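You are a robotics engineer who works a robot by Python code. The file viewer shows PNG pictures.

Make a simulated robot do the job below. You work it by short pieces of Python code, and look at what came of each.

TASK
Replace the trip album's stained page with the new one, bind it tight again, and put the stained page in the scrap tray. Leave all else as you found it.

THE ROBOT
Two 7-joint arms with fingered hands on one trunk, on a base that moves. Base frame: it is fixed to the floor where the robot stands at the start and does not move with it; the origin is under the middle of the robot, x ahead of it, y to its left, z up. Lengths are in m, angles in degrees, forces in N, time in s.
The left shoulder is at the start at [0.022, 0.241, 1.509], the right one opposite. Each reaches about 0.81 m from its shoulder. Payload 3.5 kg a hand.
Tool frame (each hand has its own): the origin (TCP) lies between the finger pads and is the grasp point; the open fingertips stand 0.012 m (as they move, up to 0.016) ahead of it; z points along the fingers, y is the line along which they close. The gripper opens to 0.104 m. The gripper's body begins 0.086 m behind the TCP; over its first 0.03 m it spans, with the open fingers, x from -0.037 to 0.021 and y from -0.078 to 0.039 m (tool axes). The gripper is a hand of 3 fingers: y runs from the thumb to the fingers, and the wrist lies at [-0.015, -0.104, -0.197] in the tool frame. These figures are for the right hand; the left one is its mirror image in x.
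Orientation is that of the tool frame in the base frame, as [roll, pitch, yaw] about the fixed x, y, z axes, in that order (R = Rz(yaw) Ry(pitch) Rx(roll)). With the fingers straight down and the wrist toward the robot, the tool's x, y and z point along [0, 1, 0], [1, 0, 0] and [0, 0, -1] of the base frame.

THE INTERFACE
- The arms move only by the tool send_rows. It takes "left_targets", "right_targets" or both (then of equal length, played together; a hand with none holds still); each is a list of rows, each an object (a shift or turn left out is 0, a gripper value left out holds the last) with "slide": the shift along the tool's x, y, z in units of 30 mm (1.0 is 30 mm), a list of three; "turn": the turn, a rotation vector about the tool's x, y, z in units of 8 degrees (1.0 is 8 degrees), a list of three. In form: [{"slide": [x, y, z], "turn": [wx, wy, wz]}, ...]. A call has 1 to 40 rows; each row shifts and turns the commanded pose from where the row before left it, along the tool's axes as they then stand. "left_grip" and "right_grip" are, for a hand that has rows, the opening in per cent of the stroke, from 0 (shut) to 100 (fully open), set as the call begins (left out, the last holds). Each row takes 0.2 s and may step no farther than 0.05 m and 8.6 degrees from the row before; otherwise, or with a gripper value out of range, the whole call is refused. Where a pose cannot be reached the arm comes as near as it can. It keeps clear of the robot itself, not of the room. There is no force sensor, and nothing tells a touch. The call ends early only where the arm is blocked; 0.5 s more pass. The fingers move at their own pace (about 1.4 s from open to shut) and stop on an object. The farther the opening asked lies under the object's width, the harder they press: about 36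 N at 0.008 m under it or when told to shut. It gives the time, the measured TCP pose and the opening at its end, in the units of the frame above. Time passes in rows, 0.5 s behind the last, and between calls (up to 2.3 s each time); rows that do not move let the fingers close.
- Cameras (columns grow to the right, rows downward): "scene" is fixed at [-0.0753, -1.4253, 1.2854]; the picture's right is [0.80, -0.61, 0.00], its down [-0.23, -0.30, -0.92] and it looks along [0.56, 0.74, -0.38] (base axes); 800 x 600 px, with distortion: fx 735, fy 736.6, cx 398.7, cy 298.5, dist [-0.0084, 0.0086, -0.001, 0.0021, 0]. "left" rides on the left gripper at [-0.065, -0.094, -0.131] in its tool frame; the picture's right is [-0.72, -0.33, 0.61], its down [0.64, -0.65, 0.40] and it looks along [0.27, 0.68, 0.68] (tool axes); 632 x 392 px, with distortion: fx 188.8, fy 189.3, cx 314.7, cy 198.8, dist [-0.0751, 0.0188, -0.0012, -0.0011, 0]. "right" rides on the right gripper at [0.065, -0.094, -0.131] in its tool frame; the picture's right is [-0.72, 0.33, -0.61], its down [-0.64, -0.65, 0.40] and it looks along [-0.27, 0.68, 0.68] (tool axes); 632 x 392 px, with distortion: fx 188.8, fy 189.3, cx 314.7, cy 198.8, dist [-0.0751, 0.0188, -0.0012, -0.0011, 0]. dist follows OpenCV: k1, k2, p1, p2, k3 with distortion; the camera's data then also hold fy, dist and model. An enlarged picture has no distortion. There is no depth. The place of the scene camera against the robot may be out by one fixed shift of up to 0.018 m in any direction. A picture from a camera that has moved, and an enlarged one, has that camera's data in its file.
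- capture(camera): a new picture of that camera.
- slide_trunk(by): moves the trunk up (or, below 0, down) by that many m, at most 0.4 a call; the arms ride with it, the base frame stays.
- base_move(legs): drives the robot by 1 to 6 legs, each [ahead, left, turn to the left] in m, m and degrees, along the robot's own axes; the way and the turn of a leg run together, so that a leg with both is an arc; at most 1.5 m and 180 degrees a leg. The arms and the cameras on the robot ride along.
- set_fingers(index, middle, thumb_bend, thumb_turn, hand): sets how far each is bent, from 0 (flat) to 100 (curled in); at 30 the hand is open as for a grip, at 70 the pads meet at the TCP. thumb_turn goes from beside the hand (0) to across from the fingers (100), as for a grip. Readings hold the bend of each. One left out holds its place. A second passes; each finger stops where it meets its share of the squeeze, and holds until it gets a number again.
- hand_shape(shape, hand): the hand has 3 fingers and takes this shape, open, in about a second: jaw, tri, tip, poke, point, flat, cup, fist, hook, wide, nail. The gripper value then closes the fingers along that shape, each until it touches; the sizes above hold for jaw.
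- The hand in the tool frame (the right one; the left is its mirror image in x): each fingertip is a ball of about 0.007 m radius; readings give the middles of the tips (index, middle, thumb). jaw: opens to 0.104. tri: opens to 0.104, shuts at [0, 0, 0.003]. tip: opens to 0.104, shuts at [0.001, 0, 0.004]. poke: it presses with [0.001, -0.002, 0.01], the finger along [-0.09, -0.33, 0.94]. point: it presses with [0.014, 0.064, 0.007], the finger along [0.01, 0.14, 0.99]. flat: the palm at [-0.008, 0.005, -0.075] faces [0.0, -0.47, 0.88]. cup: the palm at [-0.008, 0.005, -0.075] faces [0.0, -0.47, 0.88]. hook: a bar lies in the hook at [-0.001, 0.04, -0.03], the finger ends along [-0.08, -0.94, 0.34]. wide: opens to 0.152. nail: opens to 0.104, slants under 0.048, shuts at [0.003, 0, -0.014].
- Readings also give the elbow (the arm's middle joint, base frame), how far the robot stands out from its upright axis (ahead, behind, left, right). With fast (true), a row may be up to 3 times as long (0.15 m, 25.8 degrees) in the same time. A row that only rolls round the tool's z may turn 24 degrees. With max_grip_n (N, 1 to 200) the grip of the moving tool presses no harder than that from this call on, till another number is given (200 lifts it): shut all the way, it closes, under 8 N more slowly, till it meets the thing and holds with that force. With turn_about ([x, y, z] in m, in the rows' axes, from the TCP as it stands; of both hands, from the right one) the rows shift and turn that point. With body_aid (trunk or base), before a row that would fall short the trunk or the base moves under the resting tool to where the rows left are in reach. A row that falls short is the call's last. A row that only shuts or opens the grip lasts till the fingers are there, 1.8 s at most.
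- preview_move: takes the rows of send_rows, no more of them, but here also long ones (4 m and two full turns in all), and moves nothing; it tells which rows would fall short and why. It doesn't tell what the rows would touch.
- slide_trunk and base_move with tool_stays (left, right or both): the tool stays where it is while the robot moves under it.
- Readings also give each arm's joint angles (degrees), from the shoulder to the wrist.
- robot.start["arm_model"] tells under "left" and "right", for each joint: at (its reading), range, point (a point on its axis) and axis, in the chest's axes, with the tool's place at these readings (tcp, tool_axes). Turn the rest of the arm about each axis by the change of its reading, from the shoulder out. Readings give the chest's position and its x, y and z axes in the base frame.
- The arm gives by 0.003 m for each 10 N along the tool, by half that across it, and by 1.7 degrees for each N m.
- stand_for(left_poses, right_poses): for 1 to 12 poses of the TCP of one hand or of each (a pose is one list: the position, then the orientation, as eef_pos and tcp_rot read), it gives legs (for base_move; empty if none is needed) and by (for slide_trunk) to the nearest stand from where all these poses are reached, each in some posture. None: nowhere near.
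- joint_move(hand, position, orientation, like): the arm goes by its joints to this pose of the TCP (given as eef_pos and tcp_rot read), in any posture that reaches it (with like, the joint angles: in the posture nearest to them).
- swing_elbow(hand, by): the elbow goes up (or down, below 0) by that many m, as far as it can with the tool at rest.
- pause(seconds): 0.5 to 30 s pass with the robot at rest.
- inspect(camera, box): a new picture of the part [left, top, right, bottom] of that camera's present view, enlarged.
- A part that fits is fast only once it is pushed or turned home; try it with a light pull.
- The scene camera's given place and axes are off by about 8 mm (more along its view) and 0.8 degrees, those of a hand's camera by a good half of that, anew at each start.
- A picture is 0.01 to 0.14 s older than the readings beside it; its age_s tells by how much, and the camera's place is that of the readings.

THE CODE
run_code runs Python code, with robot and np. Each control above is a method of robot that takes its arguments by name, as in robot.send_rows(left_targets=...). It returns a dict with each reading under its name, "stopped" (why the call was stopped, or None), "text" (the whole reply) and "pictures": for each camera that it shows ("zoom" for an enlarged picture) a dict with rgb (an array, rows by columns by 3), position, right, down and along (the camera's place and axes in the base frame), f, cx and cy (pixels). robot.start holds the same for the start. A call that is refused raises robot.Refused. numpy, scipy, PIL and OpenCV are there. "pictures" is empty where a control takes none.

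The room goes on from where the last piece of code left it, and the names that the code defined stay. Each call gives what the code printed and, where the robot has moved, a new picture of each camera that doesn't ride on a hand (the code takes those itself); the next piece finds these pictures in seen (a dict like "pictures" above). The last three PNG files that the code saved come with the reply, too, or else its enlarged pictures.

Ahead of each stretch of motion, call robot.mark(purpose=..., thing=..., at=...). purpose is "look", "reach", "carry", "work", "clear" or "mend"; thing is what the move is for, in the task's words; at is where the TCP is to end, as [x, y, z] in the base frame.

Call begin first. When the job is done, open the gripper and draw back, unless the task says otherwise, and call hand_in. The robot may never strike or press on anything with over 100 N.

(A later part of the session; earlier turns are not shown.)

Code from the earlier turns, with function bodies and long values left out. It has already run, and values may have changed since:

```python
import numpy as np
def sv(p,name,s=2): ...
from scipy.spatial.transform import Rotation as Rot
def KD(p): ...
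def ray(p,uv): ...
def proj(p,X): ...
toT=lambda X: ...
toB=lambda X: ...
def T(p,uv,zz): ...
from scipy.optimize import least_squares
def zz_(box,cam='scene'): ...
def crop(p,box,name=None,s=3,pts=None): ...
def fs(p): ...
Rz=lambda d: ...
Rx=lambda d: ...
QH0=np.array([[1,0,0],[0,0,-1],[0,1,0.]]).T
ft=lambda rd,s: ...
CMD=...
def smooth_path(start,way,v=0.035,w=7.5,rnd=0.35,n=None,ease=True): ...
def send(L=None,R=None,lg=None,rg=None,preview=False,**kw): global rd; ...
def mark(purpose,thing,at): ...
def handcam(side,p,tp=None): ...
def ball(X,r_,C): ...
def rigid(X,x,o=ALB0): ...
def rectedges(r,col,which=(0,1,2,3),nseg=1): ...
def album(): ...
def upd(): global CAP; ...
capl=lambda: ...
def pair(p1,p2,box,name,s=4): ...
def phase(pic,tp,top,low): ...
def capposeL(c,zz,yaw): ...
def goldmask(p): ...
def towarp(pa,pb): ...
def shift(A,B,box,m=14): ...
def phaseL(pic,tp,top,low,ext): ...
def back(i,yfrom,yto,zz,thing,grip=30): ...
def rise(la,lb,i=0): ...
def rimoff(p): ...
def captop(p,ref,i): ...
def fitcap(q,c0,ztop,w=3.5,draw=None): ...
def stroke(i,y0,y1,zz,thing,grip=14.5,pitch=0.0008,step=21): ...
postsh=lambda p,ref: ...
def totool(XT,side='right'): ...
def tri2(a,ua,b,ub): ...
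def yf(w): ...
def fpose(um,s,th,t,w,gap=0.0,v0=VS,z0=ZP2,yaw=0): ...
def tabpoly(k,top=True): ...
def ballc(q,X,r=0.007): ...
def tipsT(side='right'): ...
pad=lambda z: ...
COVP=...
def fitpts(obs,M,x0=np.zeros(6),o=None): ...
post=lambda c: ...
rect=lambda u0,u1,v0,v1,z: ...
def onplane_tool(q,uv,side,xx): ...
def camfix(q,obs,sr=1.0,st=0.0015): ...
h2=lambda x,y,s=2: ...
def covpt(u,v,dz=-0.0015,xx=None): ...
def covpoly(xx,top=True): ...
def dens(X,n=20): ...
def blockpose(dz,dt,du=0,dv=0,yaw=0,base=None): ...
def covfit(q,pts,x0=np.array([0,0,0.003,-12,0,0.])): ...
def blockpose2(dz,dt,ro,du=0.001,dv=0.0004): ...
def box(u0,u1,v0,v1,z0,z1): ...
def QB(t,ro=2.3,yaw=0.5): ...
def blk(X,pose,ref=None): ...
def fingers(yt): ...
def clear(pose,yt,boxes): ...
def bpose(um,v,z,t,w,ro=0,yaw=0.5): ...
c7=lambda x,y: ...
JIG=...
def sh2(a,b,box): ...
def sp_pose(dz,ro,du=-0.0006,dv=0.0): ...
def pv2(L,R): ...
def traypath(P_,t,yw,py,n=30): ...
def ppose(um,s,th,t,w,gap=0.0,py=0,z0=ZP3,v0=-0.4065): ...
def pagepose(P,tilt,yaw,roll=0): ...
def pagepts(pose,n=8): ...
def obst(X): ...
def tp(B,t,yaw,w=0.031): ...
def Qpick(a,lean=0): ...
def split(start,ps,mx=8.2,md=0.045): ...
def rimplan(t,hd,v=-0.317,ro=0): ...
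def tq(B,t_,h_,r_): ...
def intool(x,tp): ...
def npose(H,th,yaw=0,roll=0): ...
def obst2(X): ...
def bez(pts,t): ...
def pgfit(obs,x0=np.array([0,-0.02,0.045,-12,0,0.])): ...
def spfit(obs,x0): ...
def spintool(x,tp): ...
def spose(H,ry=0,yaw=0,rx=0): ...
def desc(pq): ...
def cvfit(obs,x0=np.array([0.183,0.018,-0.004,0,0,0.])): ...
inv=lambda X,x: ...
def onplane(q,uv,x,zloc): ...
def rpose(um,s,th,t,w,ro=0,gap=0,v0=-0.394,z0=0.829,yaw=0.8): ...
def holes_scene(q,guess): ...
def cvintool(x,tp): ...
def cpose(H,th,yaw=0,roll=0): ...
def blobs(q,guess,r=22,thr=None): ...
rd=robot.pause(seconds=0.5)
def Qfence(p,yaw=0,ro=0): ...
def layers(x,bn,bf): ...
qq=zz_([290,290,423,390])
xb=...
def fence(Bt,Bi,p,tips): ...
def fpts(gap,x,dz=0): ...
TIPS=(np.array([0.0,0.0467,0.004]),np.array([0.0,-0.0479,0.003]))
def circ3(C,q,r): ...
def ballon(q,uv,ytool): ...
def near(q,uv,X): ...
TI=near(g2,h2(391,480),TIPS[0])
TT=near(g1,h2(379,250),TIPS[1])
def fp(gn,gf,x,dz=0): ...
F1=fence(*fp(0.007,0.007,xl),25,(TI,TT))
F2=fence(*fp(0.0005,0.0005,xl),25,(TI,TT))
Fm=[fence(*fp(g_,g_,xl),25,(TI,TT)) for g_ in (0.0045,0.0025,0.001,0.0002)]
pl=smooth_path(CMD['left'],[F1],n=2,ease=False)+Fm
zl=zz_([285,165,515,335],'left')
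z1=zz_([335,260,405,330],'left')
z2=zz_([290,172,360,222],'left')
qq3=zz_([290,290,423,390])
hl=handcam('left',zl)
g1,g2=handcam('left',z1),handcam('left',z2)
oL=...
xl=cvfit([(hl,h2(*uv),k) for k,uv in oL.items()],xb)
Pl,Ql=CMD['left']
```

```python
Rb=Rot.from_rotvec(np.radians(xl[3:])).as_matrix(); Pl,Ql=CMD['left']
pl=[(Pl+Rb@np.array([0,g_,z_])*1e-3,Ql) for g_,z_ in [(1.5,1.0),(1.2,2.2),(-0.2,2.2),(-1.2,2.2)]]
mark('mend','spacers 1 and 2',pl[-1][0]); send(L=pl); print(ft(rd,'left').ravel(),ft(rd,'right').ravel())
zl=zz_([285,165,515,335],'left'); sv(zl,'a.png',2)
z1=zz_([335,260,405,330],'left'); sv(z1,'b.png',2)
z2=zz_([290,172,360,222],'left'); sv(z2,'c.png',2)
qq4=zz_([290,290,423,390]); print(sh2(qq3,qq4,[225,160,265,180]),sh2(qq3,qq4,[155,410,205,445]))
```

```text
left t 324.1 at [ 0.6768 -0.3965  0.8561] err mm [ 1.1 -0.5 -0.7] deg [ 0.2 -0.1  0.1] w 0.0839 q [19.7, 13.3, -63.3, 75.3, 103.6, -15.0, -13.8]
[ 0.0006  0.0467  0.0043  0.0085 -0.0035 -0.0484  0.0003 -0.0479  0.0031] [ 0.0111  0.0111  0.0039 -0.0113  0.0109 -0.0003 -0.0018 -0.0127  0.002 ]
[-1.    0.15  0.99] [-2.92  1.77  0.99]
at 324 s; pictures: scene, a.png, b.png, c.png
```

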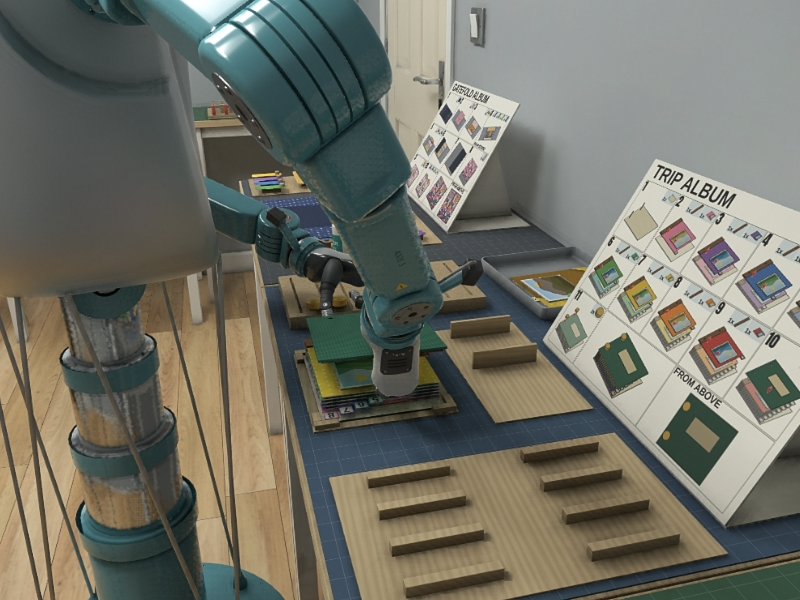

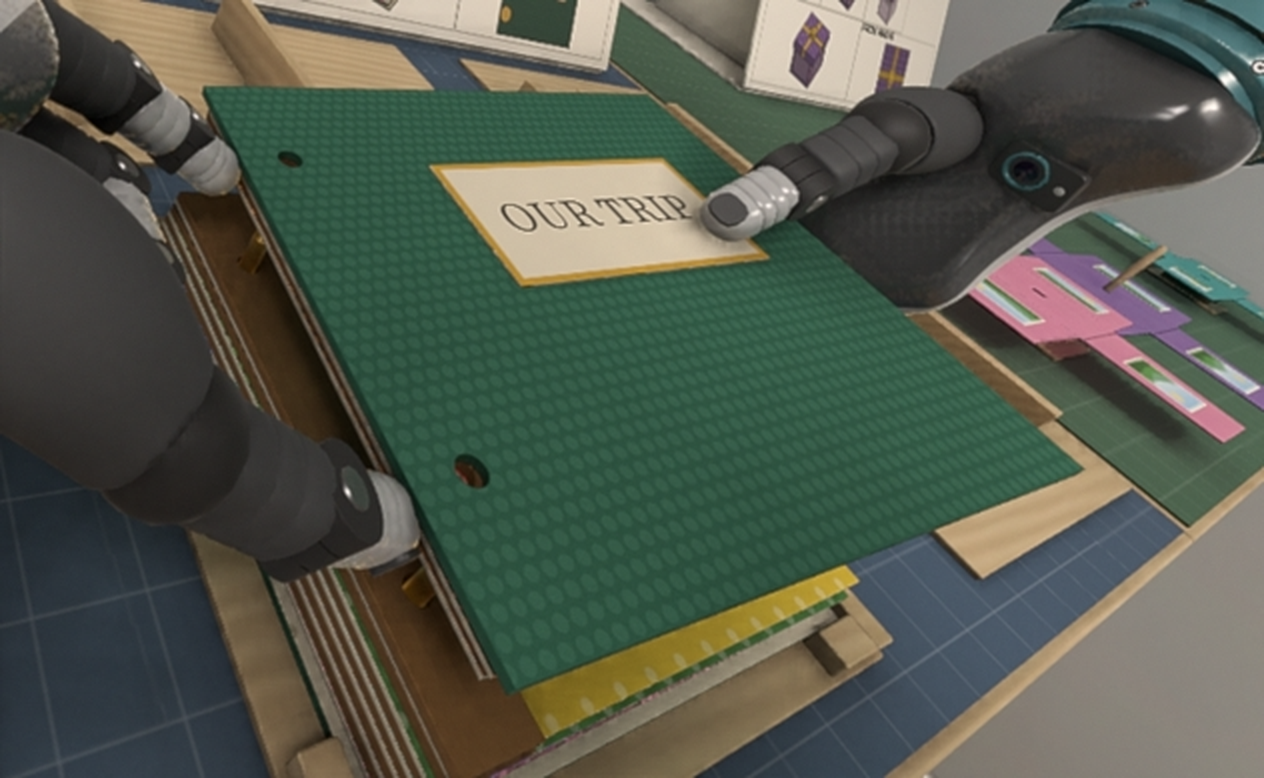

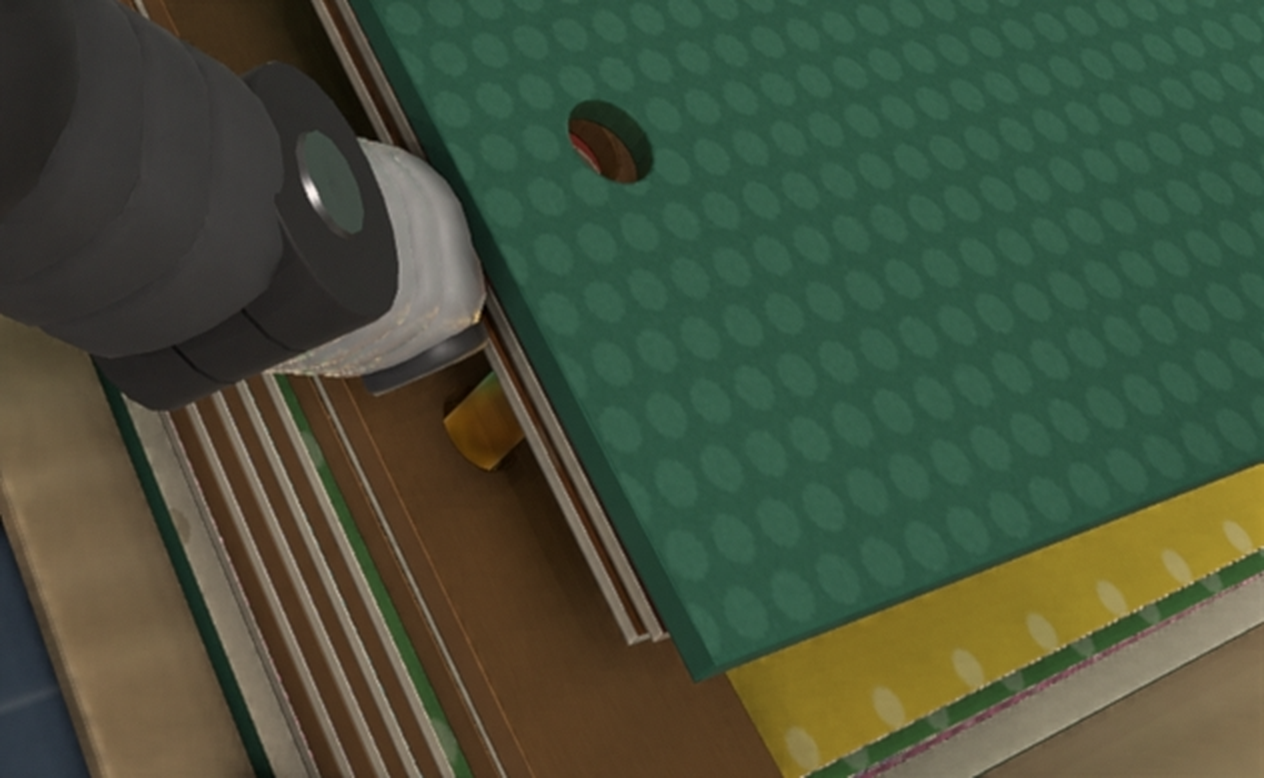

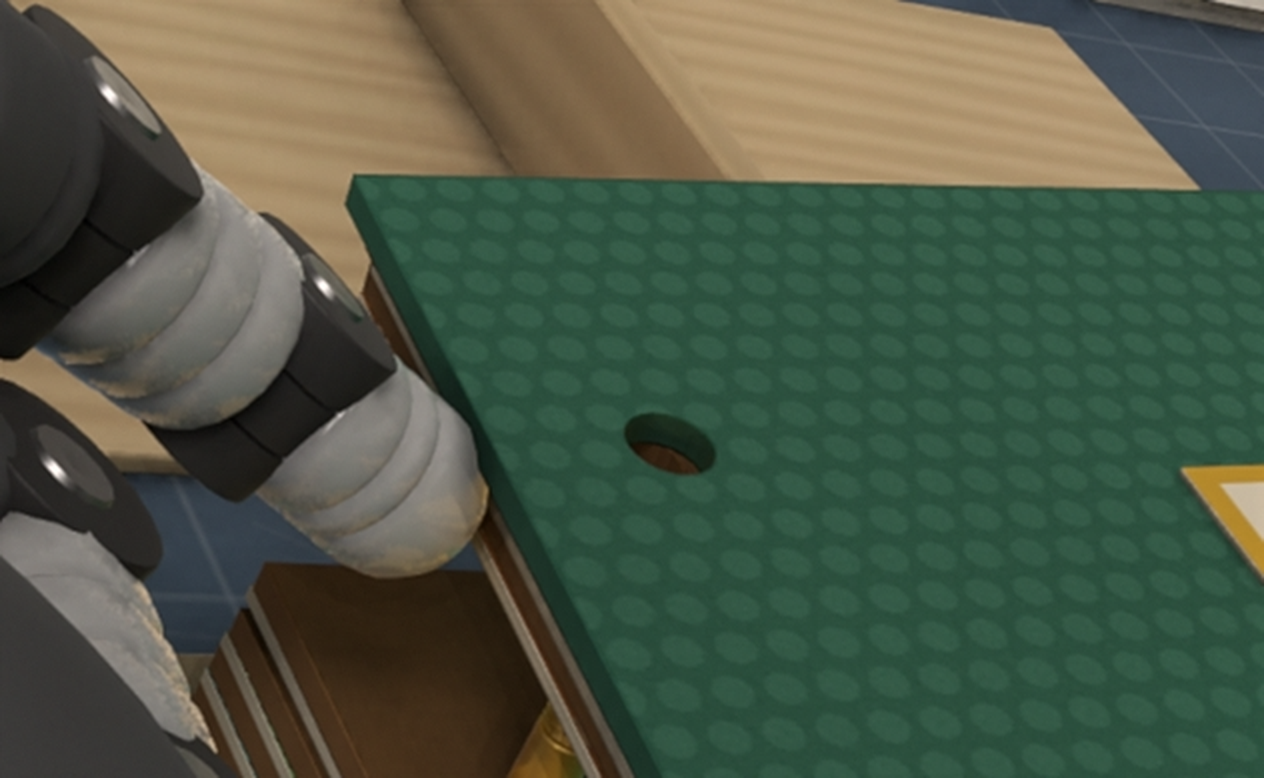

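```python
crop(z1,(285,280,385,350),'a.png',s=12); crop(z1,(270,35,345,105),'b.png',s=12); crop(z2,(160,80,260,180),'c.png',s=9)
hl=handcam('left',zl); g1,g2=handcam('left',z1),handcam('left',z2)
oL={'sn':(512,691),'sf':(205,87),'ff':(647,94),'fn':(1083,468),'hn':(471,471),'hf':(290,159),'l3':(429,166),'l2':(664,158),'l1':(770,258),'l4':(521,287)}
xl=cvfit([(hl,h2(*uv),k) for k,uv in oL.items()],xb)
```

```text
tilt 8.78 roll -0.86 yaw -2.86 res [ 0.8 -0.7  0.3 -0.7  1.4 -1.1  0.8  0.6  0.2  0.6  0.9  0.2 -1.2  0.1 -1.5 -0.1 -0.8  0.2 -1.5  0.7] [('hn', array([ 0.6299, -0.4154,  0.8633])), ('hf', array([ 0.7198, -0.4199,  0.8646]))]
at 324 s; pictures: a.png, b.png, c.png
```

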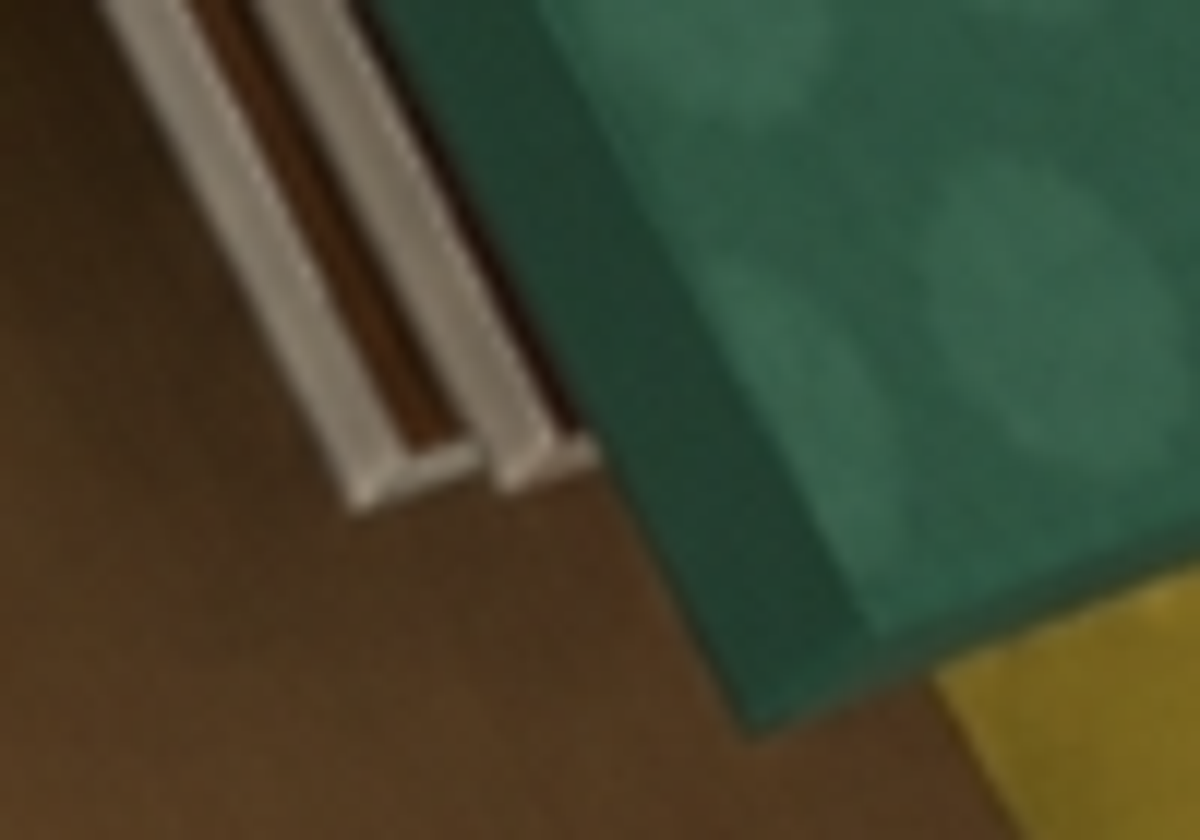

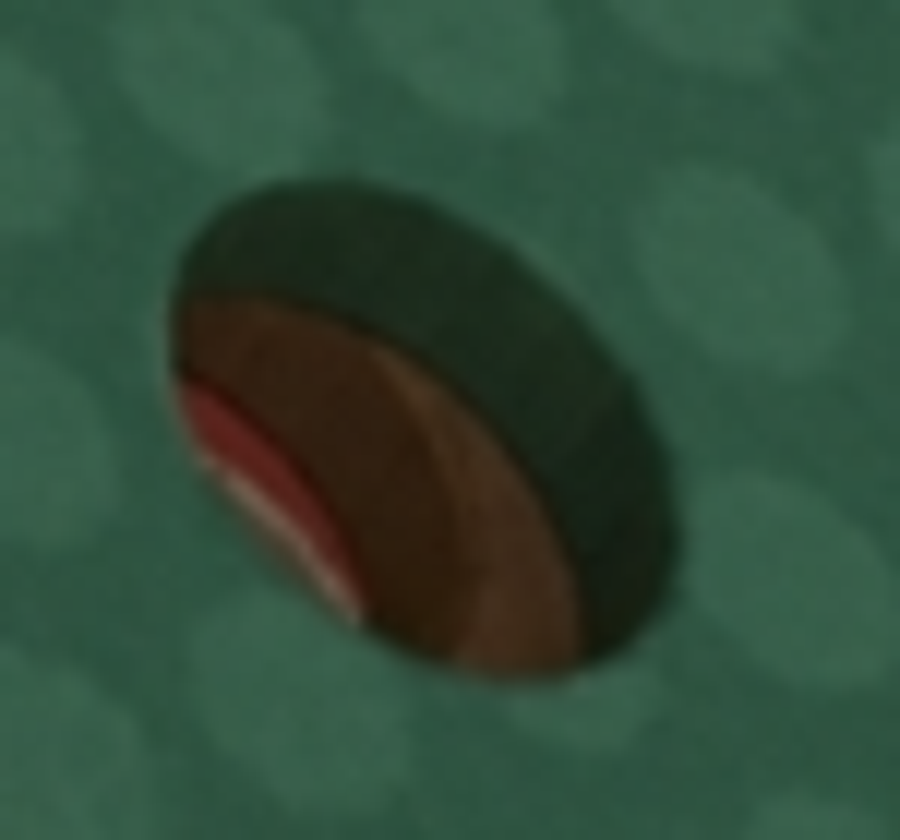

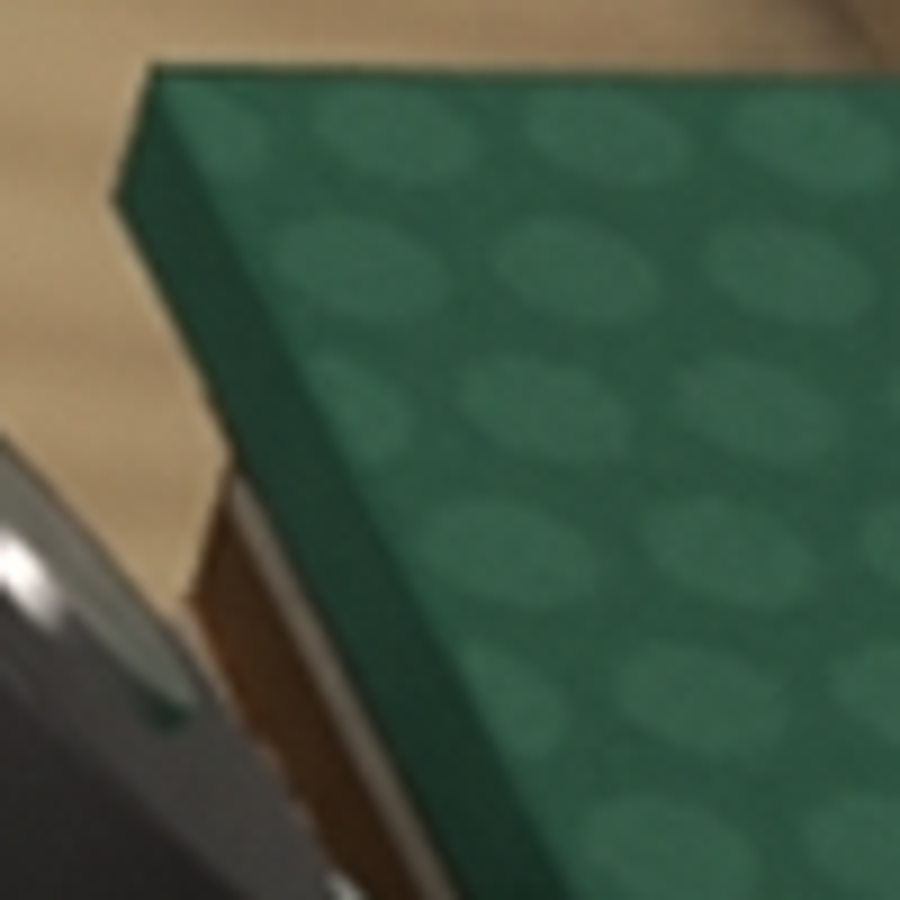

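```python
cp=lambda uv,o,s:(o[0]+(uv[0]+.5)/s-.5,o[1]+(uv[1]+.5)/s-.5)
for nm,uv,z_ in [('cov top',(885,640),0.8439),('cov bot',(752,743),0.8411),('p1 top',(550,437),0.838),('p1 bot',(500,492),0.83675),('p2 top',(410,455),0.8336),('p2 bot',(355,512),0.8323)]: print(nm,onplane(g1,cp(uv,(285,280),12),xl,z_).round(4))
def holefit(q,pts,o,s,z_,x):
    X=np.array([onplane(q,cp(uv,o,s),x,z_)[:2] for uv in pts]); r=least_squares(lambda c:(np.linalg.norm(X-c,axis=1)-0.0037)*1e3,X.mean(0)+[-0.002,0.002],x_scale=1e-3); return r.x.round(4),r.fun.round(2)
print('cov top',holefit(g1,[(170,330),(200,230),(330,180),(500,245),(640,390),(682,530),(620,645),(520,688),(370,630),(230,500)],(270,35),12,0.8439,xl))
print('cov bot',holefit(g1,[(180,310),(250,295),(380,340),(480,420),(560,540),(582,650)],(270,35),12,0.8411,xl))
print('s1 top',holefit(g1,[(380,350),(440,450),(465,560),(452,655)],(270,35),12,0.8411,xl))
print('s1 bot',holefit(g1,[(182,377),(260,420),(330,520),(365,615)],(270,35),12,0.838,xl))
print('p1 top',holefit(g1,[(200,455),(260,490),(320,555),(360,610)],(270,35),12,0.838,xl))
for nm,uv,z_ in [('cov top',(152,65),0.8439),('cov bot',(113,200),0.8411),('p1 bot',(232,490),0.83675),('p2 top',(188,600),0.8336),('p2 bot',(176,625),0.8323)]: print(nm,onplane(g2,cp(uv,(160,80),9),xl,z_).round(4))
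crop(g2,(300,195,370,250),'a.png',s=14); crop(g2,(230,240,330,389),'b.png',s=7); crop(g1,(140,0,230,90),'c.png',s=10)
```

```text
cov top [ 0.5889 -0.4035  0.8439]
cov bot [ 0.5888 -0.4033  0.8411]
p1 top [ 0.5925 -0.4048  0.838 ]
p1 bot [ 0.5923 -0.4047  0.8368]
p2 top [ 0.5935 -0.406   0.8336]
p2 bot [ 0.5934 -0.4058  0.8323]
cov top (array([ 0.6221, -0.4172]), array([-0.23, -0.19, -0.25, -0.35, -0.24, -0.18, -0.28, -0.12, -0.3 , -0.28]))
cov bot (array([ 0.6219, -0.4169]), array([-0.13,  0.04,  0.05,  0.03, -0.  , -0.09]))
s1 top (array([ 0.6234, -0.4159]), array([ 0.03, -0.02, -0.05,  0.04]))
s1 bot (array([ 0.6235, -0.4161]), array([-0.11,  0.14,  0.01, -0.05]))
p1 top (array([ 0.6223, -0.4158]), array([-0.03,  0.05, -0.02, -0.  ]))
cov top [ 0.7449 -0.4025  0.8439]
cov bot [ 0.7448 -0.4024  0.8411]
p1 bot [ 0.7421 -0.4048  0.8368]
p2 top [ 0.743  -0.4051  0.8336]
p2 bot [ 0.7439 -0.4055  0.8323]
at 324 s; pictures: a.png, b.png, c.png
```

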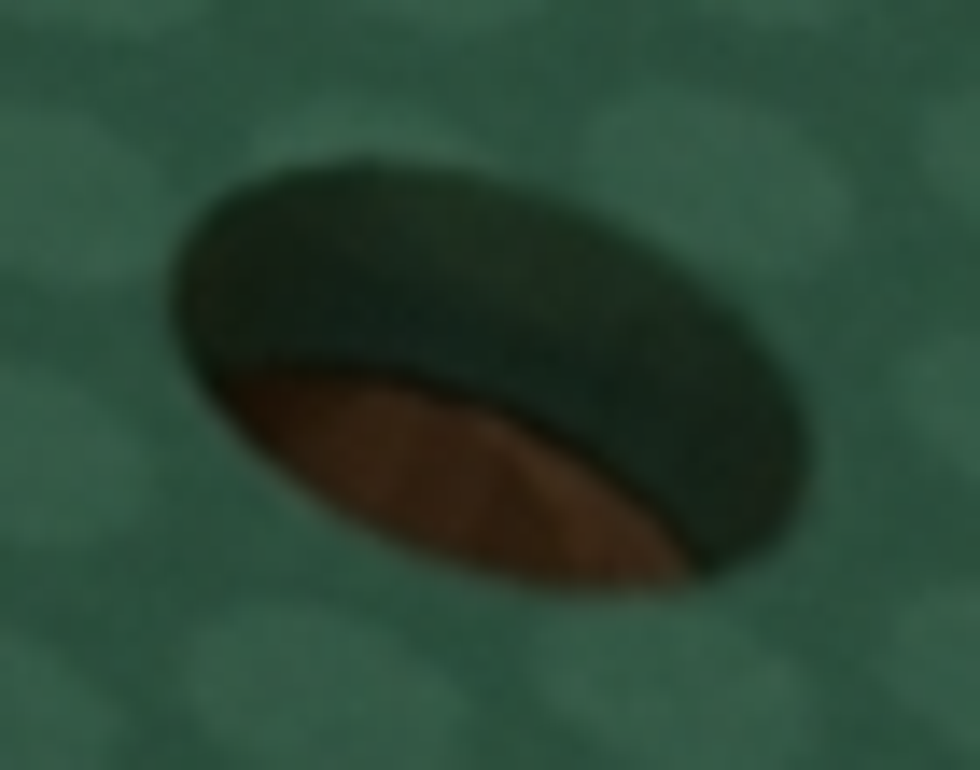

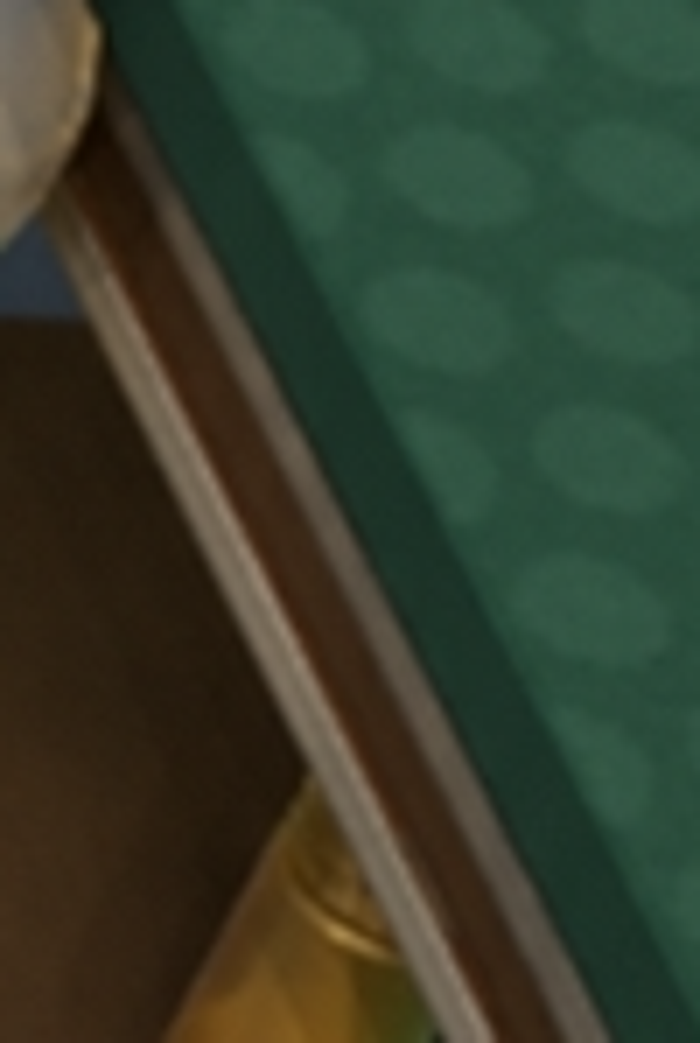

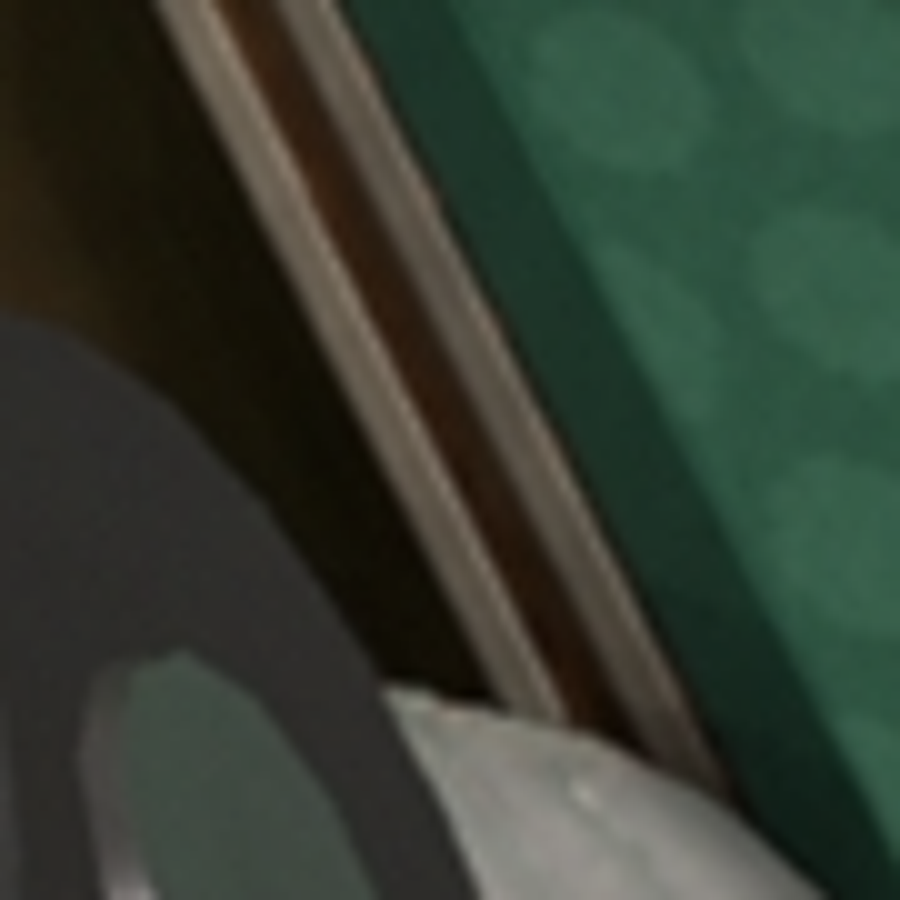

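```python
def place(x,th,a=0.0011,b=0.0008,dz=0.0):
    """rigid motion (R,t) that takes the block from pose x to the posts, tilted th"""
    R0=Rot.from_rotvec(np.radians(x[3:])).as_matrix(); m=np.array([0.667+b,-0.417+a,0.8323]); M0=rigid(m[None],x)[0]
    Rr=Rx(-th)@R0.T; M1=np.array([0.6664,-0.4187,0.853+dz]); return Rr,M1-Rr@M0
xs_=xb.copy(); xs_[0]-=0.0003
Rr,tt=place(xs_,6.8); Pc,Qc=CMD['right']; G1=(Rr@Pc+tt,Rr@Qc)
ALB3={'t3':(0.686,0.706,-0.582,-0.56,0.828,0.8292),'p3':(0.591,0.743,-0.566,-0.407,0.82,0.8292),'pad3':(0.617,0.717,-0.556,-0.478,0.82,0.8322)}
print(G1[0]-Pc,Rot.from_matrix(G1[1]@QH0.T).as_euler('xyz',degrees=True),clear(G1,0.011,{**JIG,**ALB3}))
Pl,Ql=CMD['left']; Lb=(Pl+np.array([-0.003,0.010,0.001]),Ql)
pl=smooth_path(CMD['left'],[Lb],n=3,ease=False)
pr=[CMD['right']]*2+smooth_path(CMD['right'],[G1],n=6)
mark('carry','cover with pages 1 and 2',G1[0]); send(L=pl,R=pr); print(ft(rd,'right').ravel())
zl=zz_([285,165,515,335],'left'); sv(zl,'a.png',2)
z1=zz_([335,260,405,330],'left'); sv(z1,'b.png',2)
qq=zz_([290,290,423,390]); sv(qq,'c.png',1.5)
```

```text
[-0.0022  0.0001 -0.0039] [-13.5488   1.7438  -0.5514] {'tab4': np.float64(9.9), 'p3': np.float64(10.8), 'pad3': np.float64(11.6)}
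left t 326.3 at [ 0.6731 -0.3874  0.859 ] err mm [ 0.3 -1.5  1.2] deg [ 0.1 -0.1 -0. ] w 0.0806 q [19.3, 15.1, -62.9, 77.2, 103.7, -15.4, -13.4]
right t 326.3 at [ 0.6746 -0.5497  0.8726] err mm [ 0.4 -1.2 -0.8] deg [ 0.3 -0.  -0.2] w 0.0121 q [3.2, 78.1, -56.4, 107.2, 117.7, -21.7, 92.0]
[ 0.0111  0.0111  0.0039 -0.0097  0.011   0.0001 -0.0018 -0.0127  0.002 ]
at 326 s; pictures: scene, a.png, b.png, c.png
```

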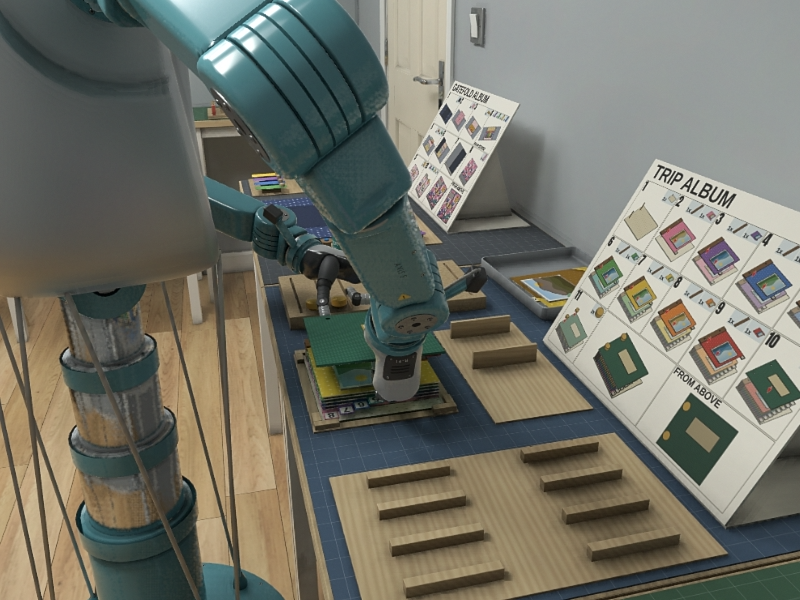

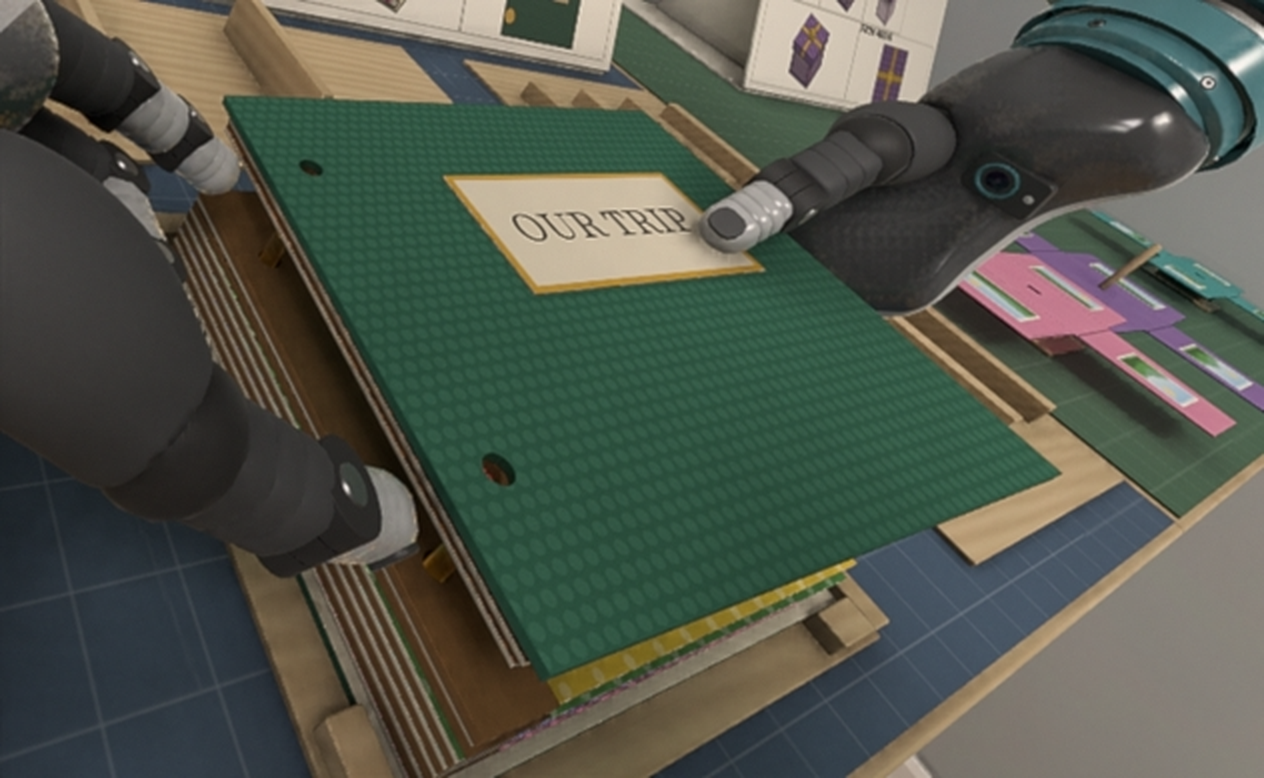

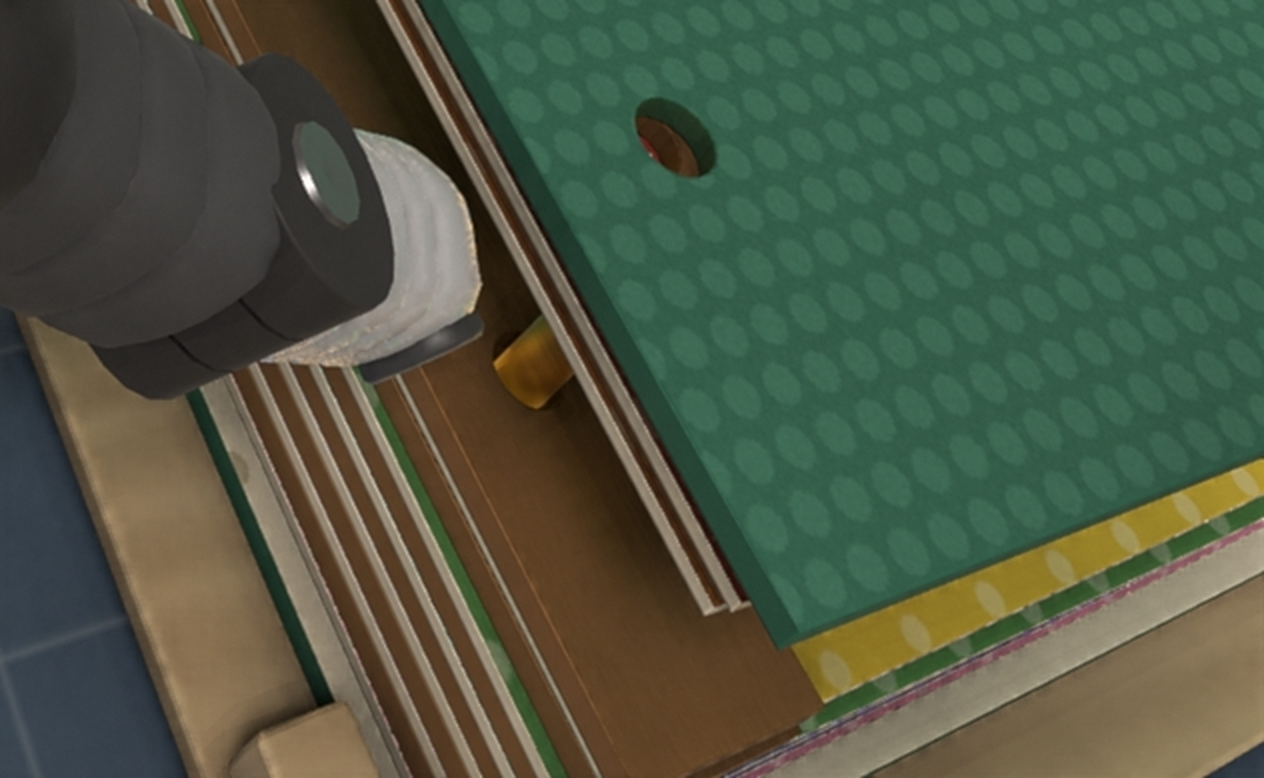

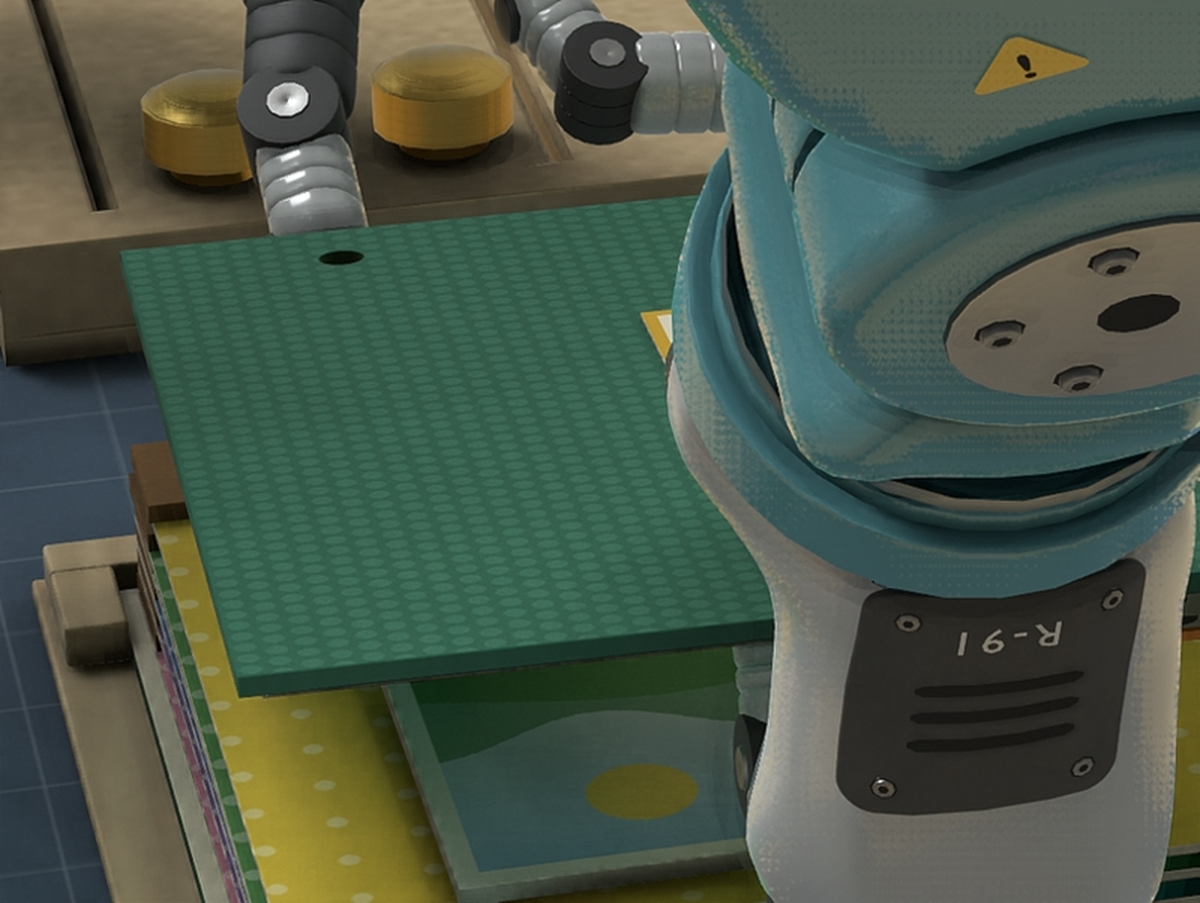

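```python
sq=fs(qq); S3fn=T(sq,h2(149,507,1.5),0.8323); S3sn=T(sq,h2(131,446,1.5),0.8323); print(S3fn,S3sn)
def joint(OLs,OSs,fixL,x0):
    def ap(p,x):
        r=dict(p); Rr=Rot.from_rotvec(np.radians(x[3:])).as_matrix(); r['position']=p['position']+x[:3]
        for k in ('right','down','along'): r[k]=Rr@p[k]
        return r
    def f(y):
        x,c=y[:6],y[6:]; r=[]
        for q,uv,k in OLs: r.append(proj(ap(q,c),toB(rigid(np.array([COVP[k]]),x)))[0]-np.array(uv))
        for q,uv,k in OSs: r.append(proj(q,toB(rigid(np.array([COVP[k]]),x)))[0]-np.array(uv))
        for q,uv,X,w_ in fixL: r.append((proj(ap(q,c),toB(X))[0]-np.array(uv))*w_)
        return np.r_[np.concatenate(r),c[:3]/0.002,c[3:]/0.5]
    s=least_squares(f,np.r_[x0,np.zeros(6)],x_scale=([.001]*3+[.3]*3)*2); x=s.x[:6]
    e=Rot.from_rotvec(np.radians(x[3:])).as_euler('xyz',degrees=True)
    print('tilt %.2f roll %.2f yaw %.2f'%(-e[0],e[1],e[2]),'res',s.fun[:-6].round(1),'cam',s.x[6:].round(4))
    for nm,X in (('n',[0.6214,-0.4187,0.853]),('f',[0.7114,-0.4187,0.853])): print('post',nm,((inv(np.array(X),x)-np.array(COVP['h'+nm])+[0,0,0.0116])*1e3).round(2),'mm from the cover hole / block underside')
    return x,(lambda p:ap(p,s.x[6:]))
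hl=handcam('left',zl); g1=handcam('left',z1)
oL={'sn':(548,678),'sf':(224,97),'ff':(643,112),'fn':(1061,472),'hn':(498,469),'hf':(311,168),'l3':(443,175),'l2':(662,174),'l1':(765,270),'l4':(533,293)}
oS={'sn':(120,252),'hn':(341,258),'fn':(238,679),'l4':(640,312)}
fix=[(g1,h2(528,374),np.array([0.6214,-0.4187,0.8323]),0.5),(g1,h2(822,704),S3fn,0.5),(hl,h2(270,255),np.array([0.7114,-0.4187,0.8323]),1),(hl,h2(200,194),S3sn+[0.15,0,0],1)]
xj,FJ=joint([(hl,h2(*uv),k) for k,uv in oL.items()],[(sq,h2(*uv,1.5),k) for k,uv in oS.items()],fix,xb)
```

```text
[ 0.5918 -0.4292  0.8323] [ 0.5919 -0.4073  0.8323]
tilt 6.21 roll -0.42 yaw -2.08 res [ 0.8 -1.   0.7 -1.4  0.7 -1.3  0.5  0.9  0.3  0.4  0.4 -0.3 -1.7  0.7 -1.7 -0.6 -0.9  0.3 -0.4  1.1 -0.2  0.1  0.4  0.1 -0.2 -0.3 -0.4  0.4  0.7
 -0.2 -0.3  0.4  0.2  3.   0.  -2.3] cam [-0.0031 -0.0011  0.0021  0.3422 -0.2658  0.2647]
post n [-3.86 -2.26  0.21] mm from the cover hole / block underside
post f [-3.92  1.06 -0.1 ] mm from the cover hole / block underside
at 326 s; pictures: none, as the robot has not moved
```

```python
Rr,tt=place(xj,6.2); Pc,Qc=CMD['right']
dP=Rr@Pc+tt-Pc; print(dP)
G2=(Pc+[dP[0],dP[1]+0.0002,0],Rz(2.08*1.3)@Qc)
pr=smooth_path(CMD['right'],[G2],n=5)
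mark('carry','cover with pages 1 and 2',G2[0]); send(R=pr); print(ft(rd,'right').ravel())
zl=zz_([285,165,515,335],'left'); sv(zl,'a.png',2)
z1=zz_([335,260,405,330],'left'); sv(z1,'b.png',2)
qq=zz_([290,290,423,390]); sv(qq,'c.png',1.5)
```

```text
[ 0.0002 -0.0013  0.0001]
right t 327.8 at [ 0.674  -0.5497  0.8739] err mm [-0.3 -0.1  0.5] deg [ 0.3 -0.2 -0.1] w 0.014 q [3.8, 77.8, -55.7, 106.0, 118.1, -24.7, 89.5]
[ 0.0109  0.0094  0.0044 -0.0097  0.0104 -0.0008 -0.0013 -0.0123  0.0023]
at 328 s; pictures: scene, a.png, b.png, c.png
```

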